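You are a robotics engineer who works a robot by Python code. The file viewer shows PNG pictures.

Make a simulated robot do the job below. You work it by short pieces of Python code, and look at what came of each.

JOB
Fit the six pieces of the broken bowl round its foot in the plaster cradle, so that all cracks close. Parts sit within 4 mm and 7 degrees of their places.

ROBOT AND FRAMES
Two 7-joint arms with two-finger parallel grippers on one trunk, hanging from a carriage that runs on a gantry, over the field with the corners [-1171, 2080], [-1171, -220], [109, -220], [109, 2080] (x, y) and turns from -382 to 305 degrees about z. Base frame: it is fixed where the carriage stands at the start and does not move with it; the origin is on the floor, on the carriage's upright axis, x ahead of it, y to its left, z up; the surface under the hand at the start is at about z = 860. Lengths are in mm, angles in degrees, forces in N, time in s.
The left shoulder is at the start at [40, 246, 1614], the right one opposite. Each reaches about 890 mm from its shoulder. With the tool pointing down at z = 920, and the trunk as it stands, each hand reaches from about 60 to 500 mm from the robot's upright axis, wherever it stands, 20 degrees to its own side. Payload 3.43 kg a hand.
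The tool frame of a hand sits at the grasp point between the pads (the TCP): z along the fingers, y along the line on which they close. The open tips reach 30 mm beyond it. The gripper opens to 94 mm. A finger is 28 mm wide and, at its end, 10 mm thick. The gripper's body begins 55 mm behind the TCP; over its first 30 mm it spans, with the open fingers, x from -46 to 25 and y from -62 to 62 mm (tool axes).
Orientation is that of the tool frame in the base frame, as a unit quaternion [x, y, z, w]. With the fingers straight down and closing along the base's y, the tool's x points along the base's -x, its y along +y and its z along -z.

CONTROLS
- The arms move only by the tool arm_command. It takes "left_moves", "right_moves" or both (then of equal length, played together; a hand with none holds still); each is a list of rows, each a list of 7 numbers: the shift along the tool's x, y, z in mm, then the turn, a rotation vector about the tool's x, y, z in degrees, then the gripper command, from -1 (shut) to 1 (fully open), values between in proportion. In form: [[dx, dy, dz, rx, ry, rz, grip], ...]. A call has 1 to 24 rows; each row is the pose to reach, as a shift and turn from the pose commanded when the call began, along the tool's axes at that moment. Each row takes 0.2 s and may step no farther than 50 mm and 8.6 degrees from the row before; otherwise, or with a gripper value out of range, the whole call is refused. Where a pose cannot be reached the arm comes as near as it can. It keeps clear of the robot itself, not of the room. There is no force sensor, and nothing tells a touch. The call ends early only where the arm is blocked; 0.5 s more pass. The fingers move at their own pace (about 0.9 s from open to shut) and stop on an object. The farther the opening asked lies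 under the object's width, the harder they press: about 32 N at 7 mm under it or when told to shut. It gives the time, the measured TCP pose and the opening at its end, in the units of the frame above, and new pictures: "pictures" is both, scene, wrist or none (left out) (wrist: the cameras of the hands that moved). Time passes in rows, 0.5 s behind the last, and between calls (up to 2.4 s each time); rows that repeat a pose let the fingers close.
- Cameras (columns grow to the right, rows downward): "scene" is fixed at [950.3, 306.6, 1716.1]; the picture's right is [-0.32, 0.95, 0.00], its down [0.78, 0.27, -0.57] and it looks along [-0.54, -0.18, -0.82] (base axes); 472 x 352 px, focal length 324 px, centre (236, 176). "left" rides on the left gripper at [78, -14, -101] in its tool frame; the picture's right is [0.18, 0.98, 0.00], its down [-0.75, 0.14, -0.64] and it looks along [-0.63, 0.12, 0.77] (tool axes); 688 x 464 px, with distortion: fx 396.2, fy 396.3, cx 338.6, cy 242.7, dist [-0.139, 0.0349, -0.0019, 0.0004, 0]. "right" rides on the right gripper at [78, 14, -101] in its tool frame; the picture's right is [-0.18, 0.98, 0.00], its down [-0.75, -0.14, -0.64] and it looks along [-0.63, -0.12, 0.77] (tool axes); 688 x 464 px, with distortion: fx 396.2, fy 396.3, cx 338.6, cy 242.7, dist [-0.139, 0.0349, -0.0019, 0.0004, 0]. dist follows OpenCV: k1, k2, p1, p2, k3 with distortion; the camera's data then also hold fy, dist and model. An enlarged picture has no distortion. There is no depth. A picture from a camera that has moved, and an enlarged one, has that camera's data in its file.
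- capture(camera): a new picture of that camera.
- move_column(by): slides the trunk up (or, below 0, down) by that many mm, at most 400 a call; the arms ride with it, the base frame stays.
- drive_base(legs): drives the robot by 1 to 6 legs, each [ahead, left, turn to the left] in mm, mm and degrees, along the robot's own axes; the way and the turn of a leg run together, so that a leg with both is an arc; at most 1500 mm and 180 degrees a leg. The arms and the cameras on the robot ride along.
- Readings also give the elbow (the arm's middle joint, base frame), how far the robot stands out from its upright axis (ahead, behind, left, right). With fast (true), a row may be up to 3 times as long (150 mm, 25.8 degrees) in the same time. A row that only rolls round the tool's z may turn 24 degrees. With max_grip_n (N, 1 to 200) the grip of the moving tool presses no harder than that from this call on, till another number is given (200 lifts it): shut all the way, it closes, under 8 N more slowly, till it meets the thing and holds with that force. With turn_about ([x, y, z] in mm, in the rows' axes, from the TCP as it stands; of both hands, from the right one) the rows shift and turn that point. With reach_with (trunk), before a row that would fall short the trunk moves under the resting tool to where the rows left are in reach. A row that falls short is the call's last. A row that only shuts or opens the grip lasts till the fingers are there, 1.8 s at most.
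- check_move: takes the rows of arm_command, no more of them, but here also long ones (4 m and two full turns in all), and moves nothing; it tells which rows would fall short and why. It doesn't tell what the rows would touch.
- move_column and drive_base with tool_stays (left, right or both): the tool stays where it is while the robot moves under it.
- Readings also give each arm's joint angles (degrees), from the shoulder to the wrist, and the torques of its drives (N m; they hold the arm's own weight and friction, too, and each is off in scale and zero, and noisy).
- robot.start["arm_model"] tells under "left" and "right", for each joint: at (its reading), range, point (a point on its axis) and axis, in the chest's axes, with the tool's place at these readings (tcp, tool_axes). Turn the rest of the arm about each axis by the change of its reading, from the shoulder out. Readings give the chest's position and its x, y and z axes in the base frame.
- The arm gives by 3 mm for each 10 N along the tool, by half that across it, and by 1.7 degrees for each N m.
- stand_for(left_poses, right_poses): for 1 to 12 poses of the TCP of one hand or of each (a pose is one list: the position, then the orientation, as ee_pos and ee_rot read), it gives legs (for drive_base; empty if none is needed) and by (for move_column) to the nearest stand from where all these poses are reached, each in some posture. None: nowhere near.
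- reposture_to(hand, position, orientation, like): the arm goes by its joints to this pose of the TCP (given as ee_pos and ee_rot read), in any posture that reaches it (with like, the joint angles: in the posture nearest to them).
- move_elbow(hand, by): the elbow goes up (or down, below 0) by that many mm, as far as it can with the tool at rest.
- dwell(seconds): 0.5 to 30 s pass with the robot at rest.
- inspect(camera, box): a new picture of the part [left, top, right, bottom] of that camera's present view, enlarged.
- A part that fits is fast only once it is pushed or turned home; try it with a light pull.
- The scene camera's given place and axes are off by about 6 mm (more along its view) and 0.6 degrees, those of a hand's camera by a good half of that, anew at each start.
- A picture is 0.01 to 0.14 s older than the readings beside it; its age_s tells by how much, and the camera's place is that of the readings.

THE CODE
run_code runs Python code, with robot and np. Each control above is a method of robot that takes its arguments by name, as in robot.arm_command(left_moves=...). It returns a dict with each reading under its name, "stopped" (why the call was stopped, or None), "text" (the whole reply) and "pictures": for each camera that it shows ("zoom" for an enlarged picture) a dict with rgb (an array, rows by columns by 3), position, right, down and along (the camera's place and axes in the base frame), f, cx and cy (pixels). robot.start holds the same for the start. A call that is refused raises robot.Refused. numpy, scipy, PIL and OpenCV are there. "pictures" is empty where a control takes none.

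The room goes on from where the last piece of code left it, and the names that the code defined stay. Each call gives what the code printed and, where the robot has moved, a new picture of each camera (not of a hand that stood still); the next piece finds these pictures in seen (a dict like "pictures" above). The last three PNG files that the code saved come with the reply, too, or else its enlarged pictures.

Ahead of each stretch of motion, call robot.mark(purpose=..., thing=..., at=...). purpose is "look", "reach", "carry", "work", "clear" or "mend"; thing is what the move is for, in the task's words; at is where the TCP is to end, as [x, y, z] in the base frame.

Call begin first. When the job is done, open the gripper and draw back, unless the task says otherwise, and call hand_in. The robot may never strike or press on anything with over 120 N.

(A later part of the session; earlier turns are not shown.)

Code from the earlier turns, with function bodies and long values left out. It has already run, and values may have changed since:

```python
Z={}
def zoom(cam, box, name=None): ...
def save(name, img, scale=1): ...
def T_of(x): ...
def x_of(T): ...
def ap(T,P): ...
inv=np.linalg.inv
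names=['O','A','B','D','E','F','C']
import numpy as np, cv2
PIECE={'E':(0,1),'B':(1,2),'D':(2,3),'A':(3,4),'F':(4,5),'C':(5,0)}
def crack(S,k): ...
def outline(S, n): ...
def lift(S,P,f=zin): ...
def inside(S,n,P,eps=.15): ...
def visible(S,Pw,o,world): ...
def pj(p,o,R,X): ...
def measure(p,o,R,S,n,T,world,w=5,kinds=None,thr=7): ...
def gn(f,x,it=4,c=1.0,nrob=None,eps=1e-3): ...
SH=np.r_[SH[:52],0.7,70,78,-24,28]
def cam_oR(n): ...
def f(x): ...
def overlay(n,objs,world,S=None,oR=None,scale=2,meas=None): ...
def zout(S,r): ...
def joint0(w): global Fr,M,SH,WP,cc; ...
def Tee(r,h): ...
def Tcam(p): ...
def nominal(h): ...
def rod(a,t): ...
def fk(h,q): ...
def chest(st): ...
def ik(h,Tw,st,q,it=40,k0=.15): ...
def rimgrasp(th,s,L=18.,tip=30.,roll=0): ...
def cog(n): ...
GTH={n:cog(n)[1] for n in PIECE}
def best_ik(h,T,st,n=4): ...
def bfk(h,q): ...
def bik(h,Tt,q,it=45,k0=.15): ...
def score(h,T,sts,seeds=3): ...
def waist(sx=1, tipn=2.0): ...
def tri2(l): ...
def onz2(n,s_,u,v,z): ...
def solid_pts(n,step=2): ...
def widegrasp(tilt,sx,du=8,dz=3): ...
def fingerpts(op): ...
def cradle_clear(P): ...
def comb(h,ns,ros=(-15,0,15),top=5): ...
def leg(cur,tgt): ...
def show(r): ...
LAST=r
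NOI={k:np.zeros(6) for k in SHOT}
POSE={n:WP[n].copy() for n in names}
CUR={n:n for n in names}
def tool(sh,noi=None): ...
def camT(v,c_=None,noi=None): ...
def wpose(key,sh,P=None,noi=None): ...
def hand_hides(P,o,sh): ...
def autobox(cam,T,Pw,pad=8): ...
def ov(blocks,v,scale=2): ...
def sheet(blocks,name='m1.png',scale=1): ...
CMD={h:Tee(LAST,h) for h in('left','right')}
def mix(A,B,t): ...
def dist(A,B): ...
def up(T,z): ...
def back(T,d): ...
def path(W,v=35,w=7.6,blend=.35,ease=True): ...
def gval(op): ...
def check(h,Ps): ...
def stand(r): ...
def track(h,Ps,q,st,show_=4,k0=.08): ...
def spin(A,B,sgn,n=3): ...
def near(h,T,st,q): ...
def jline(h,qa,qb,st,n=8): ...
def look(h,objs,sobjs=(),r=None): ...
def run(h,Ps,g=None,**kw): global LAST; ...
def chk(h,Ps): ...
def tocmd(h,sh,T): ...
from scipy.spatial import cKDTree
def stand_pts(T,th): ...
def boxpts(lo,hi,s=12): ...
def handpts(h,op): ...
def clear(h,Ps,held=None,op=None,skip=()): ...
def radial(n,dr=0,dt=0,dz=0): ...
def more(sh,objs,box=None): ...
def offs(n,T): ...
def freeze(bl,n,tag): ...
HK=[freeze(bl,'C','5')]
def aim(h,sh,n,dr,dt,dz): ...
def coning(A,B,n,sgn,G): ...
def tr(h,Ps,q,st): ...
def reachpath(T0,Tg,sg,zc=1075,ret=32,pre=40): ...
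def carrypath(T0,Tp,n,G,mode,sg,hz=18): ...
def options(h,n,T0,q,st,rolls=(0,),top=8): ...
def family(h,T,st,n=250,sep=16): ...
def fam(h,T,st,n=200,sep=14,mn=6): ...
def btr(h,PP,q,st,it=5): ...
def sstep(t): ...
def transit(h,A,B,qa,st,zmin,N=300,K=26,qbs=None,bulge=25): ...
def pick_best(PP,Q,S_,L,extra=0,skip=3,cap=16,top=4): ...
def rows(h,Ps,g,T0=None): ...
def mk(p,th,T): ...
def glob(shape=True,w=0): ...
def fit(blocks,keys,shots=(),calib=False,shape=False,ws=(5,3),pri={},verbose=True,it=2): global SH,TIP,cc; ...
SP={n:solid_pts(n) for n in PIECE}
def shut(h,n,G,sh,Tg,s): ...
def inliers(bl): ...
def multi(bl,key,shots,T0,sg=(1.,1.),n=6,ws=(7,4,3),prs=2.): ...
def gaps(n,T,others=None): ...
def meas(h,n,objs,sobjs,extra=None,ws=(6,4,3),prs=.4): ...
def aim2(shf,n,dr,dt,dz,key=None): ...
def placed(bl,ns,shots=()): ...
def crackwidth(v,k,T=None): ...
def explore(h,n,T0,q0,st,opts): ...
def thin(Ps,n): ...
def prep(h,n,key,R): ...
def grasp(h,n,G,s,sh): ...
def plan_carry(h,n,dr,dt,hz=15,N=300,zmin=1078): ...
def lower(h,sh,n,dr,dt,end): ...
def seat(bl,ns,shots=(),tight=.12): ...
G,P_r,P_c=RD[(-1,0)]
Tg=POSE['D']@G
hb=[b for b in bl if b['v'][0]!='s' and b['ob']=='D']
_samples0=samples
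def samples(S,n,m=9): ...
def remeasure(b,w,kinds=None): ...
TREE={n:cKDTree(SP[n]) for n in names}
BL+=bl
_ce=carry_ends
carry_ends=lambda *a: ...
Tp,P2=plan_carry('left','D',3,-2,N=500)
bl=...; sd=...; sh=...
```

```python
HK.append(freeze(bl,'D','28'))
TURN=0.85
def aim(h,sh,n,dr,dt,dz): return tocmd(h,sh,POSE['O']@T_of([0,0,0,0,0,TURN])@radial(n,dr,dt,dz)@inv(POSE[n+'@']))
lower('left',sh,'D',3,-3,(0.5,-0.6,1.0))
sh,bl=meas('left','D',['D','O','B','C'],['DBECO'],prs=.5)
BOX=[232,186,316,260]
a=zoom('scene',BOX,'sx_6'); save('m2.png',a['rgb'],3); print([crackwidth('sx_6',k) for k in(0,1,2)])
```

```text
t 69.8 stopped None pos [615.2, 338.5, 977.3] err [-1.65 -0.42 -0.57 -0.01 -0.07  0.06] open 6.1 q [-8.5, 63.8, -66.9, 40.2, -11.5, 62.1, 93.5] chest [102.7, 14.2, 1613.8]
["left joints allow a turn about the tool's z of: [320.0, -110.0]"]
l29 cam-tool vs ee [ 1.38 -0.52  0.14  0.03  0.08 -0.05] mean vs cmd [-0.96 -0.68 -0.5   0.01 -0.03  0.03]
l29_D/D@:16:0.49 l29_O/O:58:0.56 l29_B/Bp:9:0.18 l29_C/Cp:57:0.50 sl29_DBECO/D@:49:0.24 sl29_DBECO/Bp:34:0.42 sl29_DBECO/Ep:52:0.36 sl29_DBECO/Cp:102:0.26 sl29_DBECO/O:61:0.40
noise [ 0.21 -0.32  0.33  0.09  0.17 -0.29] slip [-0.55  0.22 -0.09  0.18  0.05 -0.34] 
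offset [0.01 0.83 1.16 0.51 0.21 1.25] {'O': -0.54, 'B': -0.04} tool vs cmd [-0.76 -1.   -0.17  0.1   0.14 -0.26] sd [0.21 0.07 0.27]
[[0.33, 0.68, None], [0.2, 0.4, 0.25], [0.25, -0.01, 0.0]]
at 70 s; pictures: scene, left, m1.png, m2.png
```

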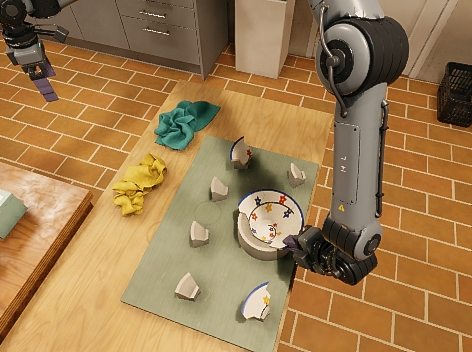

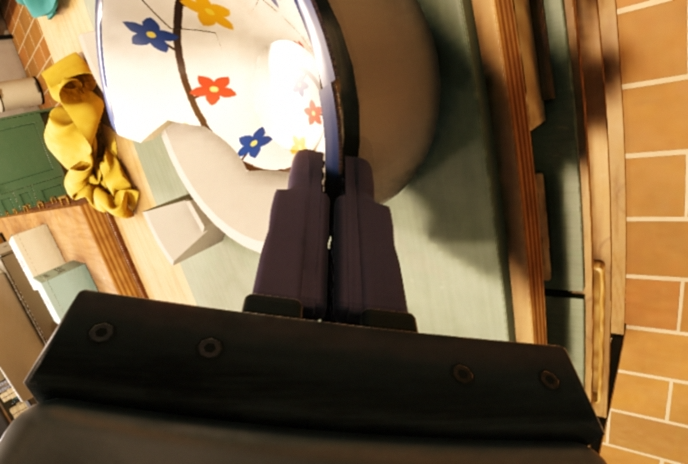

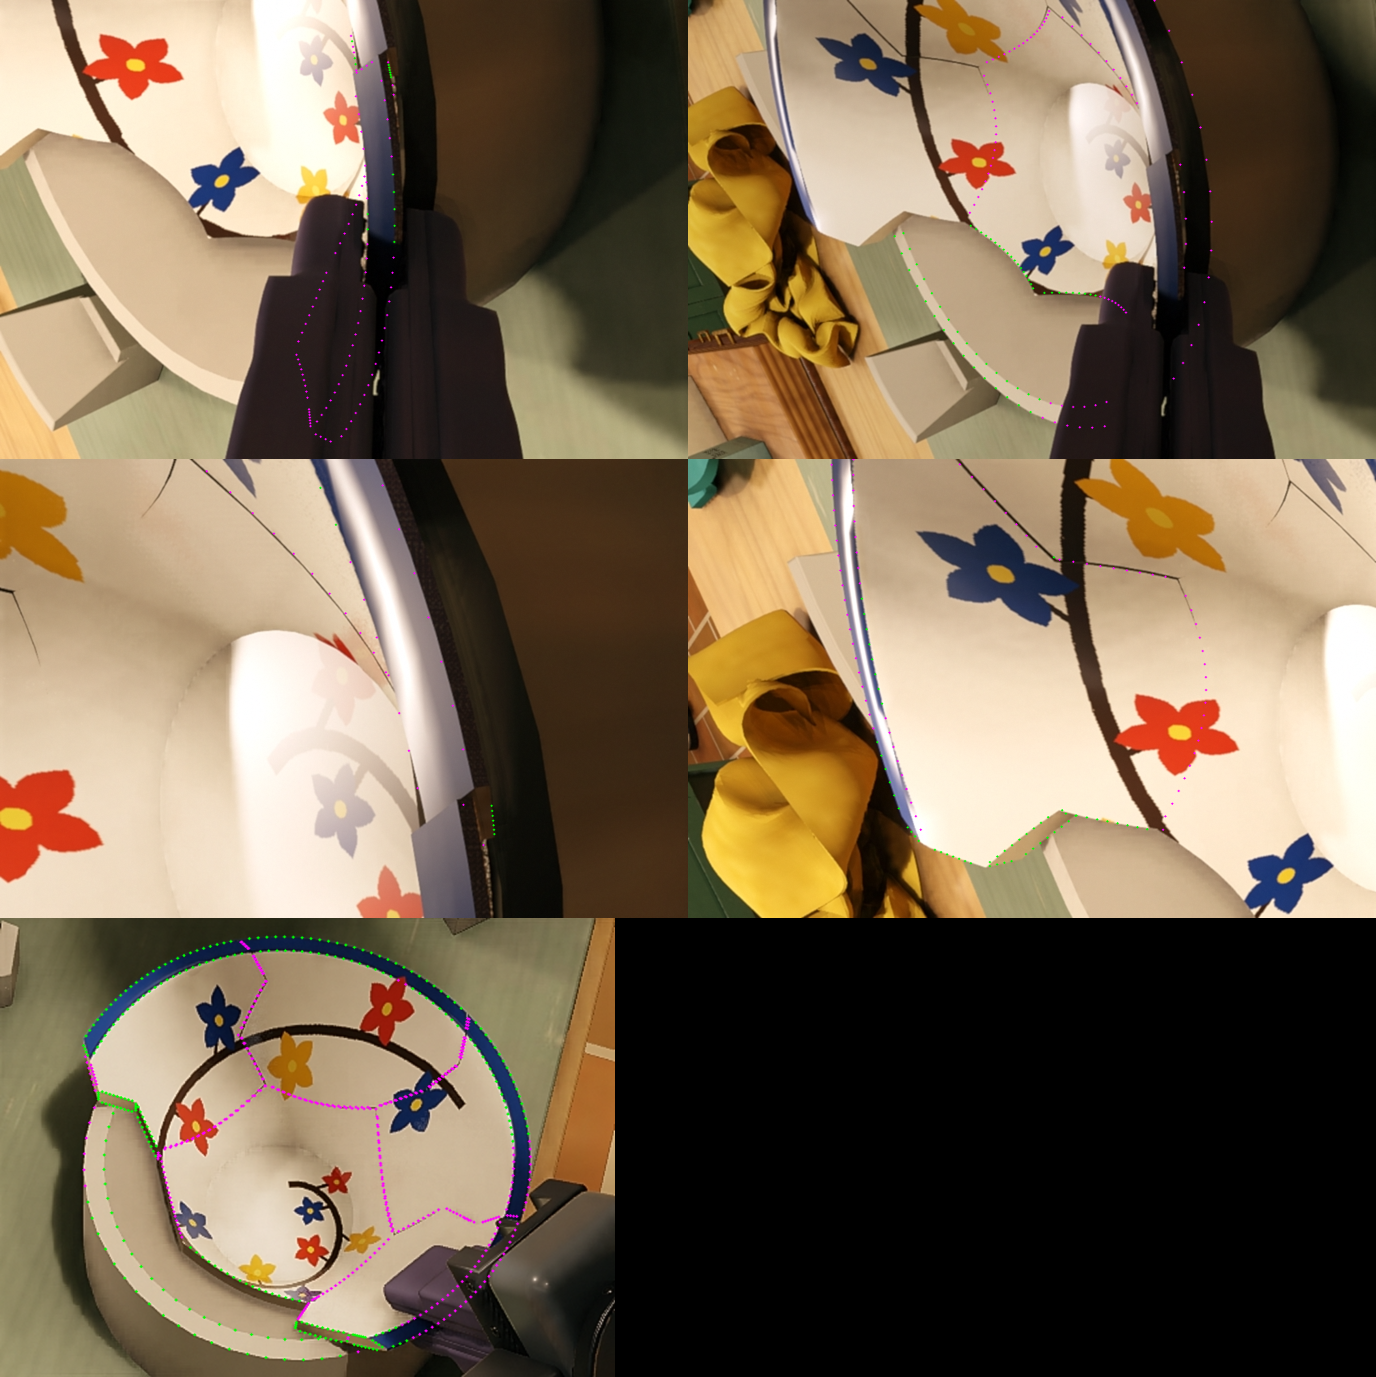

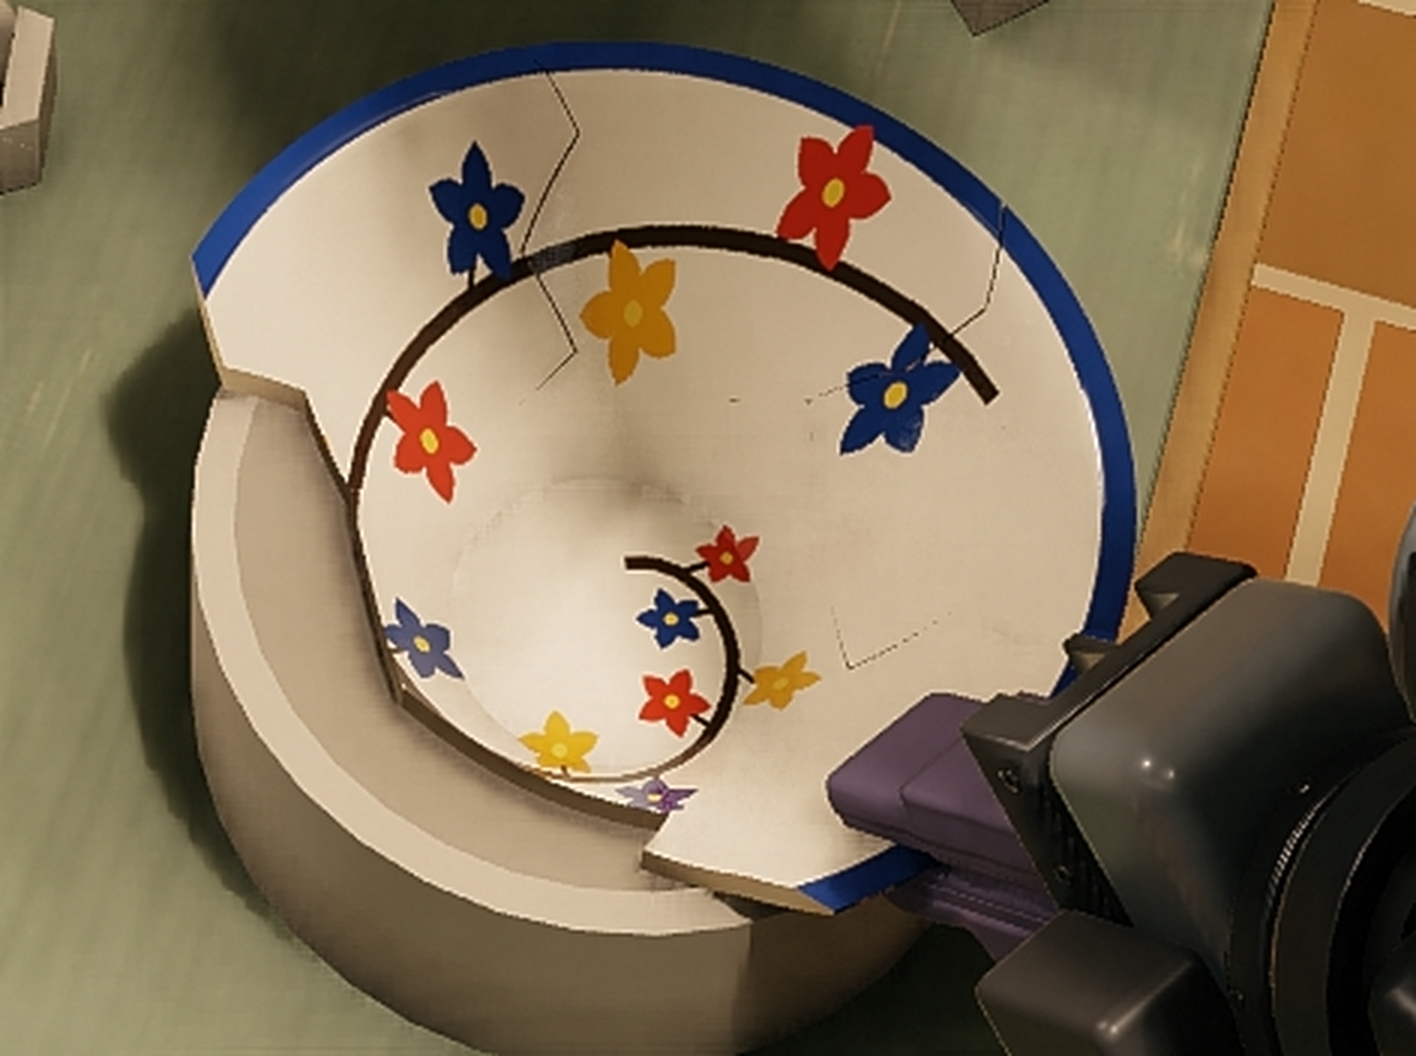

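```python
HK.append(freeze(bl,'D','29'))
T1=up(CMD['left'],-.9); mk('work','fourth bowl piece',T1)
run('left',[T1,T1],[-1,gval(24)])
POSE['Dp']=POSE['O']@T_of([0,0,0,0,0,.8]); CUR['D']='Dp'
sh,bl=look('left',['D','O','B','C'],['DBECO'])
fit([b for b in bl if b['ob'] in 'OC' and b['v'][0]!='s'],[],[sh],ws=(8,4),verbose=False)
seat(bl,'DC',[sh]); 
for b in bl: remeasure(b,3)
sheet(bl)
a=zoom('scene',BOX,'sx_7'); save('m2.png',a['rgb'],3); print([crackwidth('sx_7',k) for k in(0,1,2)])
```

```text
t 70.7 stopped None pos [614.6, 338.8, 976.4] err [-0.98 -0.47 -0.52 -0.01 -0.07  0.06] open 23.8 q [-8.3, 63.5, -67.1, 39.7, -11.5, 62.3, 93.5] chest [102.7, 14.1, 1613.8]
["left joints allow a turn about the tool's z of: [320.0, -110.0]"]
l30 cam-tool vs ee [ 0.12 -1.8   0.17  0.02  0.01 -0.04] mean vs cmd [-0.92 -1.36 -0.44  0.01 -0.07  0.04]
D turn 0.78 offset [0.35 0.87 0.22 0.14 0.32 1.04] {'O': -0.18, 'B': 0.32}
C turn 0.8 offset [ 0.26  0.89  0.   -0.14  0.17  0.74] {'O': -0.23, 'E': 0.15}
[[0.45, None, None], [0.16, 0.55, 0.24], [0.53, 0.13, 0.25]]
at 71 s; pictures: scene, left, m1.png, m2.png
```

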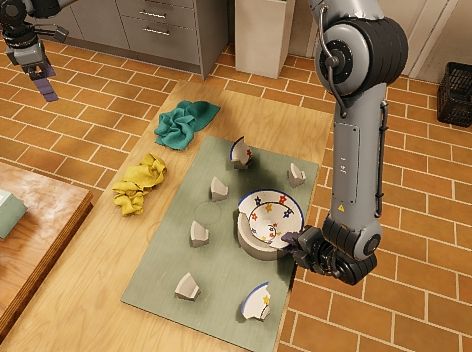

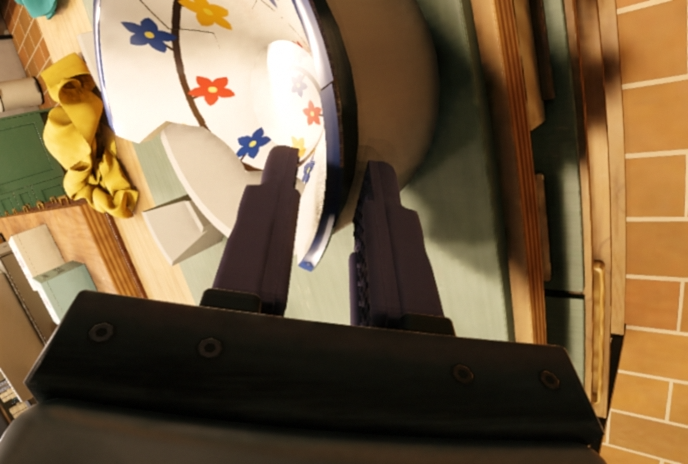

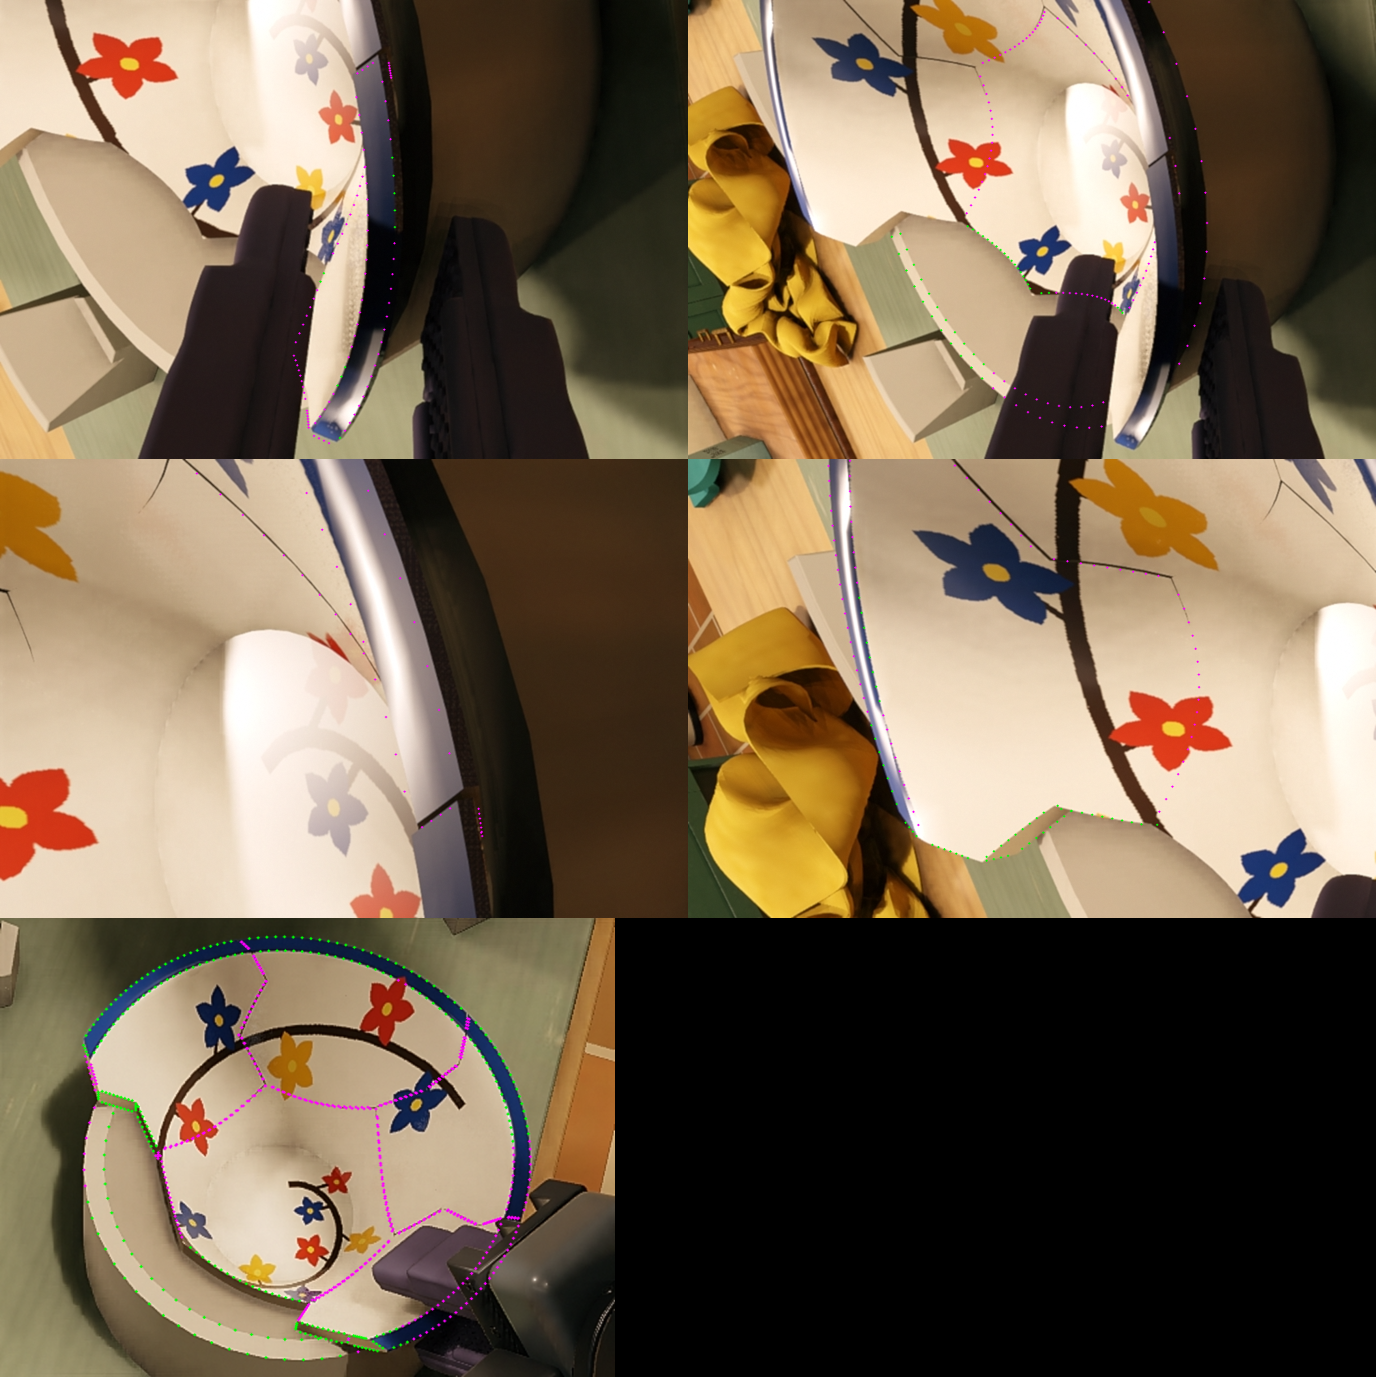

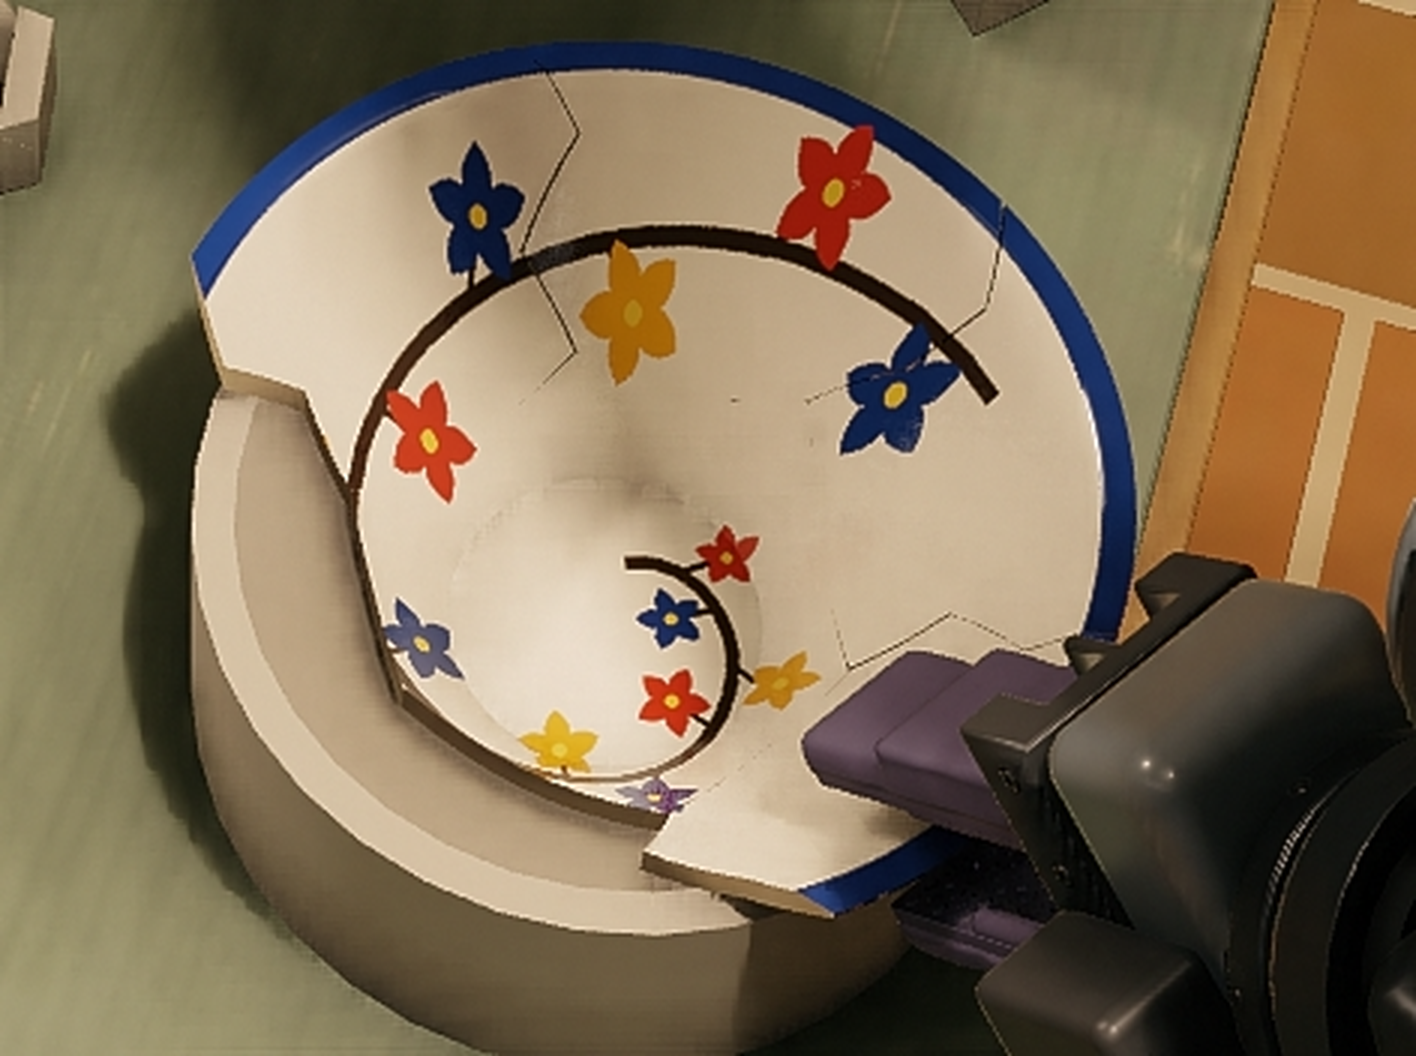

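```python
carry_ends=lambda *a:_ce(*a,lift=58)
st=stand(LAST); q0=LAST['left_joint angles']
RA=explore('left','A',CMD['left'],q0,st,[(1,0),(-1,0),(1,15),(-1,-15),(1,-15),(-1,15)])
for key in RA:
    G,P_r,P_c=RA[key]; Tg=POSE['A']@G; Tp=POSE['O']@G; P1=path([CMD['left']]+list(P_r),v=38,w=8.3); P2=path([Tg]+list(P_c)+[up(Tp,16)],v=34,w=8.)
    print(key,len(P1),len(P2),chk('left',thin(P1,9)+[Tg]+thin(P2,13)+[Tp]))
for s in(1,-1):
  for ro in(0,15*s,-15*s):
    G=rimgrasp(GTH['F'],s,17.5,29.3,ro); print('F',s,ro,'pick'); family('left',POSE['F']@G,st,sep=40); print(' place'); family('left',POSE['O']@G,st,sep=40)
```

```text
-- 1 0
130 score -5.9 margin 12 rows 37.6 jl 231 [  55.   10. -135.   88.  -72.   -9. -138.]
18 score 21.6 margin 13 rows 11.9 jl 84 [  54.   61. -130.   50.  -52.   52. -143.]
9 score 21.5 margin 12 rows 11.8 jl 85 [  55.   61. -131.   50.  -51.   52. -142.]
grasp [11. 12. 10.] place [  38.   45. -132.   23.  -38.   68. -135.] [17.  8.]
-- -1 0
42 score 5.0 margin 12 rows 20.0 jl 142 [  55.    9. -135.   88.  -72.   -8.   42.]
229 score 23.0 margin 13 rows 11.6 jl 86 [  55.   61. -131.   50.  -51.   53.   38.]
214 score 22.8 margin 13 rows 11.6 jl 88 [  55.   61. -132.   51.  -50.   53.   39.]
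grasp [10. 11. 11.] place [  38.   45. -132.   24.  -37.   68.   46.] [16.  9.]
-- 1 15
48 score 0.9 margin 16 rows 37.1 jl 236 [  56.   19. -131.   85.  -67.    2. -151.]
212 score 21.4 margin 19 rows 12.0 jl 98 [  47.   66. -126.   50.  -34.   64. -134.]
5 score 21.1 margin 20 rows 12.1 jl 107 [  47.   66. -126.   50.  -34.   64. -134.]
grasp [15. 16. 16.] place [  28.   48. -120.   18.  -18.   78. -123.] [24.  3.]
-- -1 -15
54 score 12.8 margin 17 rows 18.2 jl 123 [  56.   19. -130.   85.  -67.    1.   29.]
192 score 21.6 margin 17 rows 11.7 jl 93 [  46.   66. -124.   49.  -36.   63.   44.]
230 score 21.5 margin 20 rows 11.7 jl 89 [  46.   66. -124.   49.  -37.   63.   44.]
grasp [15. 16. 16.] place [  27.   48. -120.   17.  -19.   78.   56.] [23.  2.]
1 -15 no pick
-1 15 no pick
(1, 0) 40 17 every row is in reach
(-1, 0) 22 17 every row is in reach
(1, 15) 39 17 every row is in reach
(-1, -15) 21 17 every row is in reach
F 1 0 pick
  [  41.   50. -111.   49.  -51.  -23.  132.] 33 [ 599.  184. 1428.]
  [ 21.  53. -67.  49. -51. -43. 108.] 33 [ 571.  235. 1407.]
  [ -2.  46. -22.  55. -34. -63.  73.] 40 [ 513.  278. 1371.]
  [-10.  35.  -3.  60.  -0. -70.  30.] 45 [ 455.  279. 1334.]
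  [ -5.  23.   9.  55.  34. -63. -13.] 40 [ 424.  226. 1302.]
  [  9.  10.  38.  49.  52. -39. -53.] 32 [ 422.  134. 1290.]
  [  44.    4.  118.   57.   24.    7. -121.] 27 [ 501.    6. 1362.]
 place
  [  60.   39. -142.   63.  -54.   18. -162.] 5 [ 613.   97. 1453.]
  [  -6.   20.   -2.   66.   43. -102.   27.] 13 [ 401.  218. 1293.]
  [  -9.   17.   11.   72.    2. -102.   59.] 13 [ 383.  228. 1291.]
  [  -6.   16.   22.   68.  -38. -102.   90.] 13 [ 391.  213. 1289.]
  [   3.   19.   26.   51.  -81. -102.  128.] 3 [ 441.  187. 1300.]
  [ 34.  -5.  83.  53.  77. -10. -56.] 7 [ 443.   -5. 1334.]
  [ 54.  -2. 125.  64.  51.  20. -80.] 21 [ 498.  -49. 1398.]
F 1 15 pick
  [ 17.  39. -22.  27. -42. -65.  66.] 12 [ 544.  193. 1365.]
  [  6.  33.  -1.  41.  -4. -77.  25.] 26 [ 494.  215. 1333.]
  [ 12.  25.   7.  31.  37. -69. -16.] 16 [ 490.  162. 1322.]
  [  44.   20.  127.   31.   36.   33. -121.] 16 [ 554.   76. 1379.]
 place
  [  56.   39. -143.   52.  -50.   39. -168.] 4 [ 607.  105. 1441.]
  [ 40.  39. -99.  32. -78.  14. 163.] 6 [ 577.  129. 1395.]
  [  11.   18.    4.   38.   73. -104.  -10.] 11 [ 457.  141. 1304.]
  [  -2.   14.   26.   61.   -4. -106.   55.] 9 [ 404.  190. 1288.]
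  [   8.   19.   39.   42.  -68. -105.  108.] 10 [ 460.  172. 1306.]
  [ 50.  15. 130.  42.  67.  28. -72.] 17 [ 551.   35. 1391.]
F 1 -15 pick
  [  42.   57. -118.   65.  -36.  -39.  134.] 29 [ 604.  216. 1447.]
  [ 13.  61. -71.  66. -29. -51. 106.] 51 [ 565.  283. 1428.]
  [-12.  52. -31.  68. -11. -58.  70.] 53 [ 502.  324. 1394.]
  [-18.  26.   5.  66.  26. -52.   4.] 48 [ 394.  287. 1316.]
  [ -6.   6.  34.  65.  36. -36. -39.] 29 [ 353.  186. 1278.]
  [ 17.  -7.  78.  66.  26. -17. -80.] 16 [ 377.   58. 1290.]
  [  41.   -2.  120.   68.    6.   -8. -118.] 21 [ 461.  -10. 1346.]
 place
  [  56.   38. -133.   68.  -64.   -3. -158.] 14 [ 605.   95. 1438.]
  [-11.  25. -16.  73.  43. -98.  40.] 17 [ 402.  252. 1303.]
  [-14.  24.  -4.  78.   3. -98.  71.] 17 [ 390.  266. 1305.]
  [-11.  22.   6.  73. -44. -98. 107.] 17 [ 398.  249. 1301.]
  [ 20. -14.  61.  64.  75. -18. -45.] 9 [ 357.    6. 1304.]
  [ 57. -10. 134.  76.  25.  20. -88.] 13 [ 463.  -91. 1413.]
F -1 0 pick
  [  40.   51. -108.   49.  -51.  -24.  -50.] 33 [ 597.  188. 1427.]
  [  9.  51. -42.  52. -46. -54. -87.] 37 [ 545.  260. 1391.]
  [  -8.   41.   -9.   58.  -18.  -68. -128.] 43 [ 481.  285. 1352.]
  [  -9.   30.    2.   59.   16.  -68. -168.] 4 [ 438.  262. 1320.]
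  [  4.  13.  28.  50.  49. -47. 137.] 35 [ 419.  161. 1290.]
  [ 21.   3.  68.  50.  49. -17. 102.] 26 [ 440.   71. 1305.]
  [ 44.   5. 119.  58.  24.   8.  58.] 28 [ 503.    5. 1364.]
 place
  [  53.   43. -125.   60.  -64.    9.   10.] 20 [ 608.  124. 1439.]
  [ 34.  45. -83.  52. -80. -15.  -6.] 4 [ 581.  169. 1401.]
  [  -6.   20.   -2.   66.   46. -102. -155.] 13 [ 403.  217. 1293.]
  [  -9.   17.   12.   72.   -0. -102. -119.] 13 [ 383.  227. 1291.]
  [  -5.   16.   23.   66.  -44. -102.  -85.] 13 [ 395.  210. 1290.]
  [ 35.  -5.  85.  53.  77.  -9. 124.] 7 [ 445.   -8. 1336.]
  [ 54.  -1. 126.  65.  50.  21.  99.] 21 [ 500.  -49. 1400.]
F -1 -15 pick
  [  23.   39.  -33.   21.  -47.  -58. -107.] 6 [ 556.  172. 1373.]
  [   6.   34.   -3.   40.  -12.  -76. -147.] 25 [ 501.  217. 1338.]
  [ 15.  24.   9.  28.  41. -65. 158.] 13 [ 495.  149. 1324.]
  [ 45.  20. 128.  32.  35.  33.  58.] 17 [ 554.   74. 1380.]
 place
  [  50.   40. -128.   45.  -62.   32.    1.] 19 [ 598.  119. 1424.]
  [  14.   17.    5.   34.   77. -101.  165.] 7 [ 464.  128. 1307.]
  [   1.   17.   11.   55.   39. -106. -159.] 9 [ 421.  184. 1293.]
  [  -2.   14.   25.   61.   -3. -106. -126.] 9 [ 404.  190. 1288.]
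  [   9.   20.   39.   41.  -69. -105.  -70.] 10 [ 464.  172. 1308.]
  [ 50.  15. 130.  42.  67.  28. 108.] 17 [ 551.   35. 1391.]
F -1 15 pick
  [  40.   57. -114.   65.  -35.  -40.  -48.] 33 [ 602.  223. 1446.]
  [ 14.  61. -72.  66. -29. -50. -73.] 51 [ 567.  281. 1429.]
  [ -12.   52.  -30.   68.  -11.  -58. -111.] 53 [ 501.  324. 1393.]
  [ -19.   37.   -8.   68.   14.  -57. -151.] 21 [ 432.  318. 1346.]
  [ -6.   6.  35.  65.  36. -36. 141.] 29 [ 353.  185. 1278.]
  [ 16.  -6.  76.  66.  27. -17. 101.] 17 [ 375.   61. 1289.]
  [ 43.  -1. 125.  68.   3.  -7.  57.] 22 [ 474.  -12. 1354.]
 place
  [  54.   39. -128.   67.  -66.   -6.   20.] 18 [ 603.  106. 1434.]
  [ 34.  44. -87.  61. -80. -29.   6.] 4 [ 578.  166. 1397.]
  [  -5.   24.  -22.   65.   71.  -98. -165.] 7 [ 413.  222. 1297.]
  [ -14.   24.   -5.   78.    4.  -98. -110.] 17 [ 391.  266. 1306.]
  [-12.  22.   4.  75. -36. -98. -79.] 17 [ 395.  254. 1302.]
  [ -4.  23.   7.  63. -77. -98. -43.] 7 [ 428.  221. 1302.]
  [ 20. -14.  60.  63.  75. -19. 135.] 9 [ 357.    9. 1303.]
  [ 56. -11. 132.  76.  27.  19.  94.] 12 [ 458.  -91. 1410.]
at 71 s; pictures: scene
```

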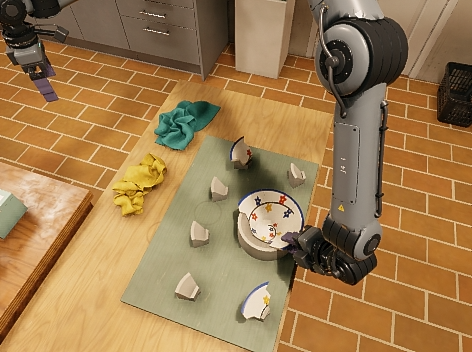

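```python
G,P_r,P_c=RA[(-1,0)]; Tg=POSE['A']@G
P1=path([CMD['left'],back(CMD['left'],26)]+[up(P,10*np.sin(np.pi*(i+1)/(len(P_r)))**.5 if i<len(P_r)-1 else 0) for i,P in enumerate(P_r)],v=38,w=8.3); print(len(P1)); clear('left',P1,None,26)
Tp=POSE['O']@G; P2=path([Tg]+list(P_c)+[up(Tp,16)],v=34,w=8.)
c=chk('left',thin(P1,14)+[Tg]+thin(P2,8)+[Tp]); print(c)
if c.startswith('every'):
    mk('reach','fifth bowl piece',Tg)
    run('left',P1,gval(26))
    sh,bl=look('left',['A'],['A','DBECO'])
    hb=[b for b in bl if b['v'][0]!='s']
    fit(hb,[],[sh],ws=(12,6,3)); print(NOI[sh],'target in tool',x_of(inv(tool(sh))@Tg))
    for b in bl: remeasure(b,3)
    sheet(bl)
```

```text
23
0: hand 10 D z75 | 1: hand 16 D z101 | 2: hand 32 D z121 | 3: hand 56 B z140 | 4: hand 64 B z146 | 5: hand 63 E z147 | 6: hand 60 E z147 | 7: hand 57 E z147 | 8: hand 57 E z147 | 9: hand 59 E z147 | 10: hand 63 E z146 | 11: hand 66 C z145 | 12: hand 67 C z144 | 13: hand 78 C z144 | 14: hand 81 A z142 | 15: hand 73 A z138 | 16: hand 62 A z131 | 17: hand 48 A z121 | 18: hand 33 A z109 | 19: hand 20 A z99 | 20: hand 16 A z90 | 21: hand 21 A z83 | 22: hand 25 A z81
every row is in reach
t 75.8 stopped None pos [349.6, 56.9, 997.1] err [ 1.37  0.23 -1.44  0.24  0.03 -0.06] open 26.3 q [53.2, 10.8, -131.7, 86.7, -74.9, -10.4, 40.6] chest [102.7, 14.2, 1614.2]
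["left joints allow a turn about the tool's z of: [220.0, -130.0]"]
l31 cam-tool vs ee [-0.79 -1.19  0.8  -0.02 -0.2   0.07] mean vs cmd [ 0.97 -0.37 -1.04  0.24 -0.07 -0.03]
l31_A/A:99:0.48
[ 0.13  0.24  0.14 -0.26  0.1  -0.19] target in tool [-1.12  0.1  42.9   0.03 -0.03  0.21]
at 76 s; pictures: scene, left, m1.png
```

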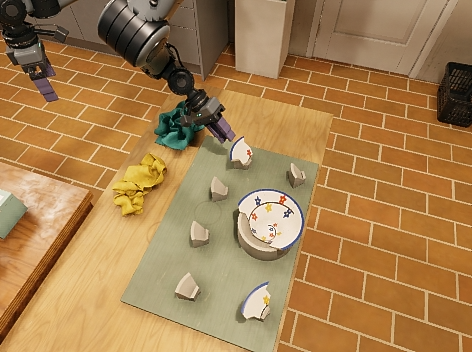

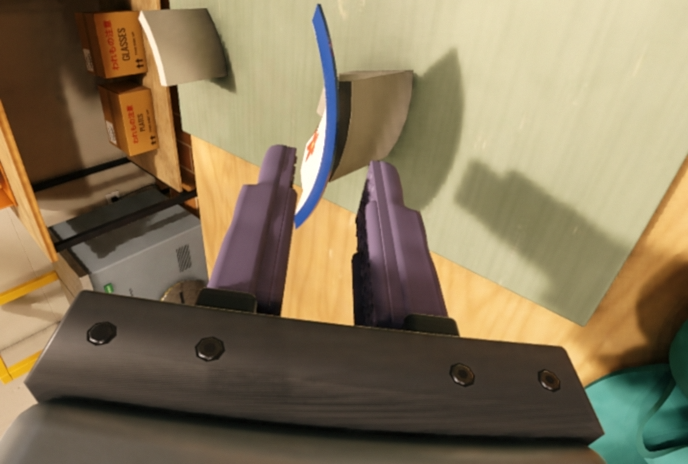

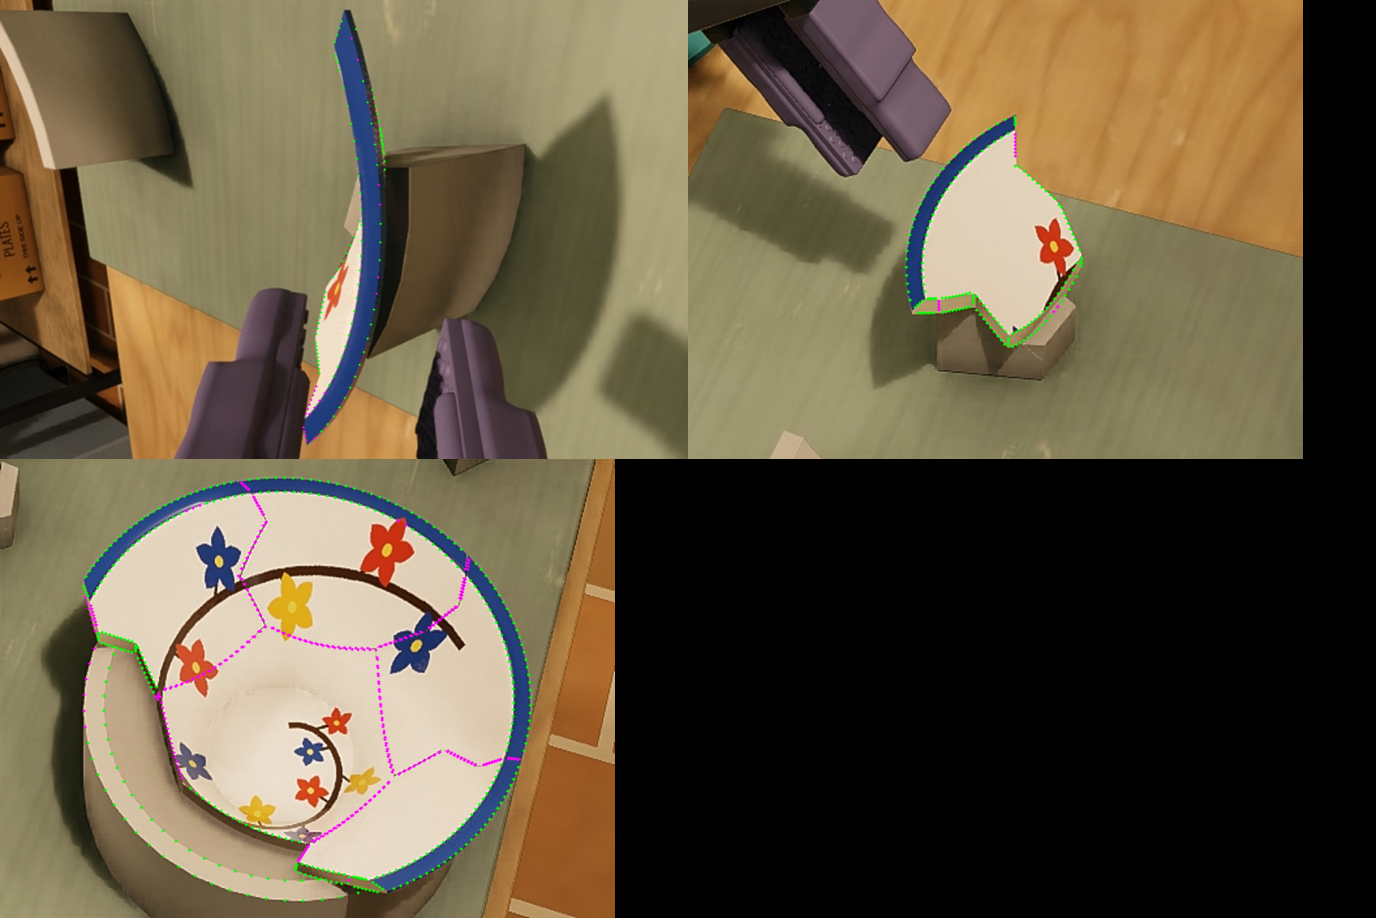

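```python
BL+=[b for b in bl if b['ob']=='A']
rel={k:inv(POSE['O'])@POSE[k] for k in('Cp','Ep','Bp','Dp')}
BL=[b for b in BL if b['key'] not in rel and not(b['v'] in('l5_D','l6_D','l7_D','l8_D'))]
sd=glob(True,3); sd=glob(True,0)
for k in rel: POSE[k]=POSE['O']@rel[k]
SP={n:solid_pts(n) for n in PIECE}; SP['O']=solid_pts('O'); SP['O'][:,2]=np.maximum(SP['O'][:,2],-66); TREE={n:cKDTree(SP[n]) for n in names}
print({k:v.round(2) for k,v in NOI.items() if k in('l9','l18','l25','l31','l12','l20')})
seat(bl,'DC')
G=rimgrasp(GTH['A'],-1,17.5,29.3); Tg=POSE['A']@G; print('target in tool',x_of(inv(tool(sh))@Tg))
sh,bl=grasp('left','A',G,-1,sh)
for dr,dt in((3,-1),(3,-2),(3,-2.5),(3,-3)): print(dr,dt,gaps('A',POSE['O']@radial('A',dr,dt,0)))
```

```text
{'scene': array([-0.06,  3.52,  3.55,  0.05, -0.17,  0.1 ]), 'left': array([ 3.73, -1.17, -1.13, -0.07,  0.05,  0.17]), 'right': array([ 1.83, -0.62,  2.85,  0.16, -0.14,  0.1 ])} [28.96] [83.55 89.14  1.21 -0.    0.    1.21  0.   -2.09  0.08 -0.04] [  0.52  71.04  78.84 -24.51  28.  ] O [563.8  260.15 967.76] 19
{'scene': array([-0.06,  3.52,  3.53,  0.05, -0.17,  0.1 ]), 'left': array([ 3.73, -1.17, -1.14, -0.07,  0.05,  0.17]), 'right': array([ 1.82, -0.61,  2.84,  0.16, -0.14,  0.1 ])} [28.96] [83.55 89.14  1.21 -0.    0.    1.21  0.   -2.09  0.08 -0.04] [  0.52  71.04  78.84 -24.51  28.  ] O [563.8  260.15 967.76] 11
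{'l9': array([ 0.43,  0.58,  0.39,  0.04, -0.07,  0.01]), 'l12': array([-0.45, -0.33,  0.34, -0.03,  0.08, -0.03]), 'l18': array([-0.22, -0.12,  0.52,  0.01,  0.04, -0.01]), 'l20': array([-0.35,  0.35, -0.38,  0.02, -0.1 ,  0.03]), 'l25': array([-0.07,  0.58, -0.07, -0.18,  0.07,  0.1 ]), 'l31': array([ 0.15, -0.08, -0.39, -0.1 ,  0.11, -0.09])}
D turn 0.61 offset [0.58 0.69 0.57 0.15 0.19 0.78] {'O': 0.16, 'B': 0.58}
C turn 1.06 offset [ 0.18  1.19  0.22 -0.08  0.04  1.  ] {'O': -0.44, 'E': 0.37}
target in tool [-1.42  0.33 43.22  0.1  -0.05  0.16]
t 78.2 stopped None pos [352.2, 85.7, 963.7] err [ 1.63  0.19 -0.5   0.28 -0.1  -0.03] open 6.1 q [49.1, 11.3, -134.1, 81.6, -70.7, -12.4, 37.1] chest [102.7, 14.3, 1614.3]
["left joints allow a turn about the tool's z of: [210.0, -140.0]"]
l32 cam-tool vs ee [-1.41 -0.81 -0.36 -0.15 -0.04  0.03] mean vs cmd [ 0.92 -0.21 -0.68  0.2  -0.12 -0.01]
153 153 153 153 155 153 154 153 l32_A/A@:57:0.53 sl32_A/A@:157:0.35
noise [-0.69  0.45 -0.31 -0.15  0.08 -0.08] shard vs plan [ 0.53  1.18 -0.05  0.5  -0.12 -0.17] sd [0.39 0.18 0.47 0.12 0.1  0.11] moved on stand [ 0.31 -0.54 -0.76 -0.06  0.42  0.23]
3 -1 {'O': 3.03, 'D': 1.92}
3 -2 {'O': 3.17, 'D': 2.92}
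3 -2.5 {'O': 3.25, 'D': 3.42}
3 -3 {'O': 3.32, 'D': 3.92}
at 78 s; pictures: scene, left, m1.png
```

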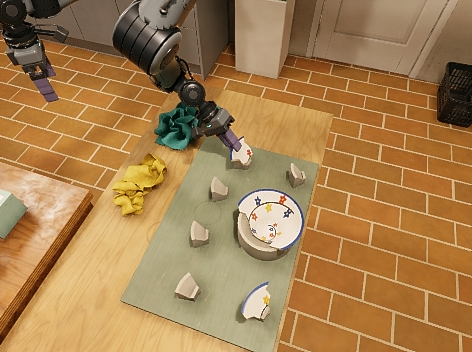

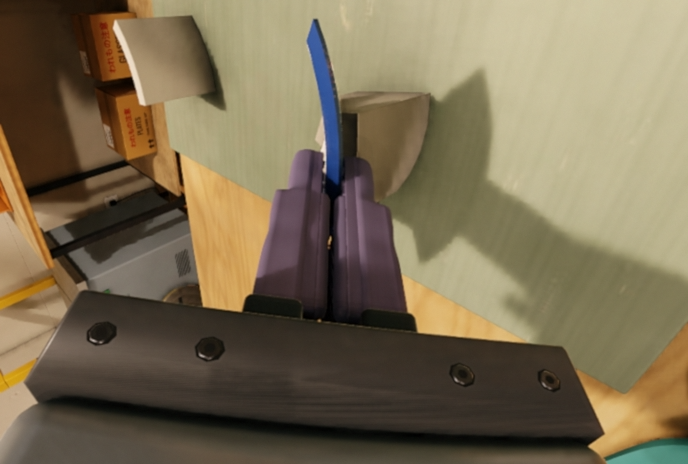

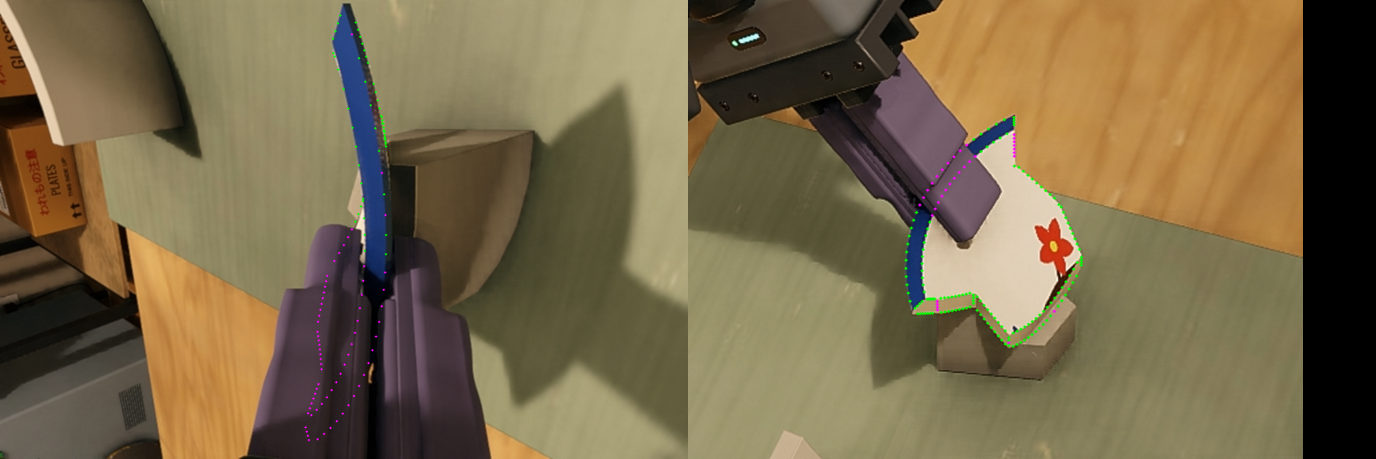

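```python
HK.append(freeze(bl,'A','32')); BL+=bl
for k in(3,4,5):
    c=crack(SH,k); d=np.diff(c,axis=0); print(k,np.degrees(np.arctan2(d[:,1],d[:,0])),np.linalg.norm(d,axis=1))
TURN=.62
Tp,P2=plan_carry('left','A',3.2,-2.2,N=400)
```

```text
3 [-8.44 72.66 71.85] [15.99 21.44 14.02]
4 [-30.71   5.49 -67.29] [15.44 18.71 16.71]
5 [-128.08  -60.49 -144.15] [15.98 15.52 18.36]
227 score 21.3 margin 12 rows 11.7 jl 92 [  54.   61. -128.   50.  -54.   51.   36.]
23 score 20.9 margin 11 rows 11.7 jl 93 [  54.   61. -128.   50.  -54.   51.   36.]
38 score 20.8 margin 11 rows 11.9 jl 91 [  54.   61. -128.   50.  -54.   51.   36.]
[  38.   45. -131.   23.  -39.   67.   44.]
19
0: hand 18 standA z70 shard 3 standA | 1: hand 49 standA z102 shard 23 standA | 2: hand 65 standA z121 shard 50 standA | 3: hand 87 standA z141 shard 77 standA | 4: hand 111 standA z160 shard 95 E | 5: hand 112 C z169 shard 85 E | 6: hand 95 C z170 shard 73 E | 7: hand 83 E z170 shard 64 E | 8: hand 80 E z170 shard 55 E | 9: hand 79 C z170 shard 47 E | 10: hand 84 C z170 shard 44 E | 11: hand 96 C z169 shard 50 E | 12: hand 92 D z158 shard 58 C | 13: hand 70 D z144 shard 60 D | 14: hand 64 D z137 shard 41 D | 15: hand 42 cradle z107 shard 18 D | 16: hand 31 cradle z96 shard 11 D | 17: hand 23 cradle z87 shard 5 D | 18: hand 19 cradle z83 shard 4 D
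every row is in reach
at 78 s; pictures: scene
```

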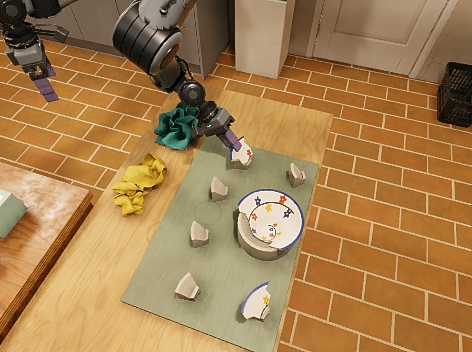

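```python
mk('carry','fifth bowl piece',Tp)
run('left',P2)
sh,bl=meas('left','A',['A','O','D','C','E'],['ADBECO'],prs=.6)
```

```text
t 82.5 stopped None pos [660.3, 250.3, 993.3] err [-0.99 -0.67 -0.93 -0.04 -0.02 -0.04] open 6.0 q [41.4, 48.1, -127.2, 28.6, -49.0, 61.7, 36.3] chest [102.6, 14.1, 1613.4]
["left joints allow a turn about the tool's z of: [230.0, -140.0]"]
l33 cam-tool vs ee [-0.12  0.28 -0.14 -0.04 -0.13  0.06] mean vs cmd [-1.05 -0.53 -1.   -0.06 -0.08 -0.01]
l33_A/A@:50:0.36 l33_O/O:13:0.55 l33_D/Dp:47:0.55 l33_C/Cp:108:0.39 l33_E/Ep:45:0.64 sl33_ADBECO/A@:54:0.57 sl33_ADBECO/Dp:65:0.21 sl33_ADBECO/Bp:54:0.34 sl33_ADBECO/Ep:52:0.33 sl33_ADBECO/Cp:99:0.20 sl33_ADBECO/O:4:0.35
noise [ 0.36 -0.16 -0.31  0.02  0.15 -0.08] slip [ 0.32  0.04 -0.59 -0.25  0.04 -0.16] 
offset [ 4.09 -2.48 16.72  0.24 -0.3   0.13] {'O': 4.36, 'D': 3.29} tool vs cmd [-0.69 -0.69 -1.31 -0.04  0.07 -0.09] sd [0.08 0.06 0.17]
at 82 s; pictures: scene, left, m1.png
```

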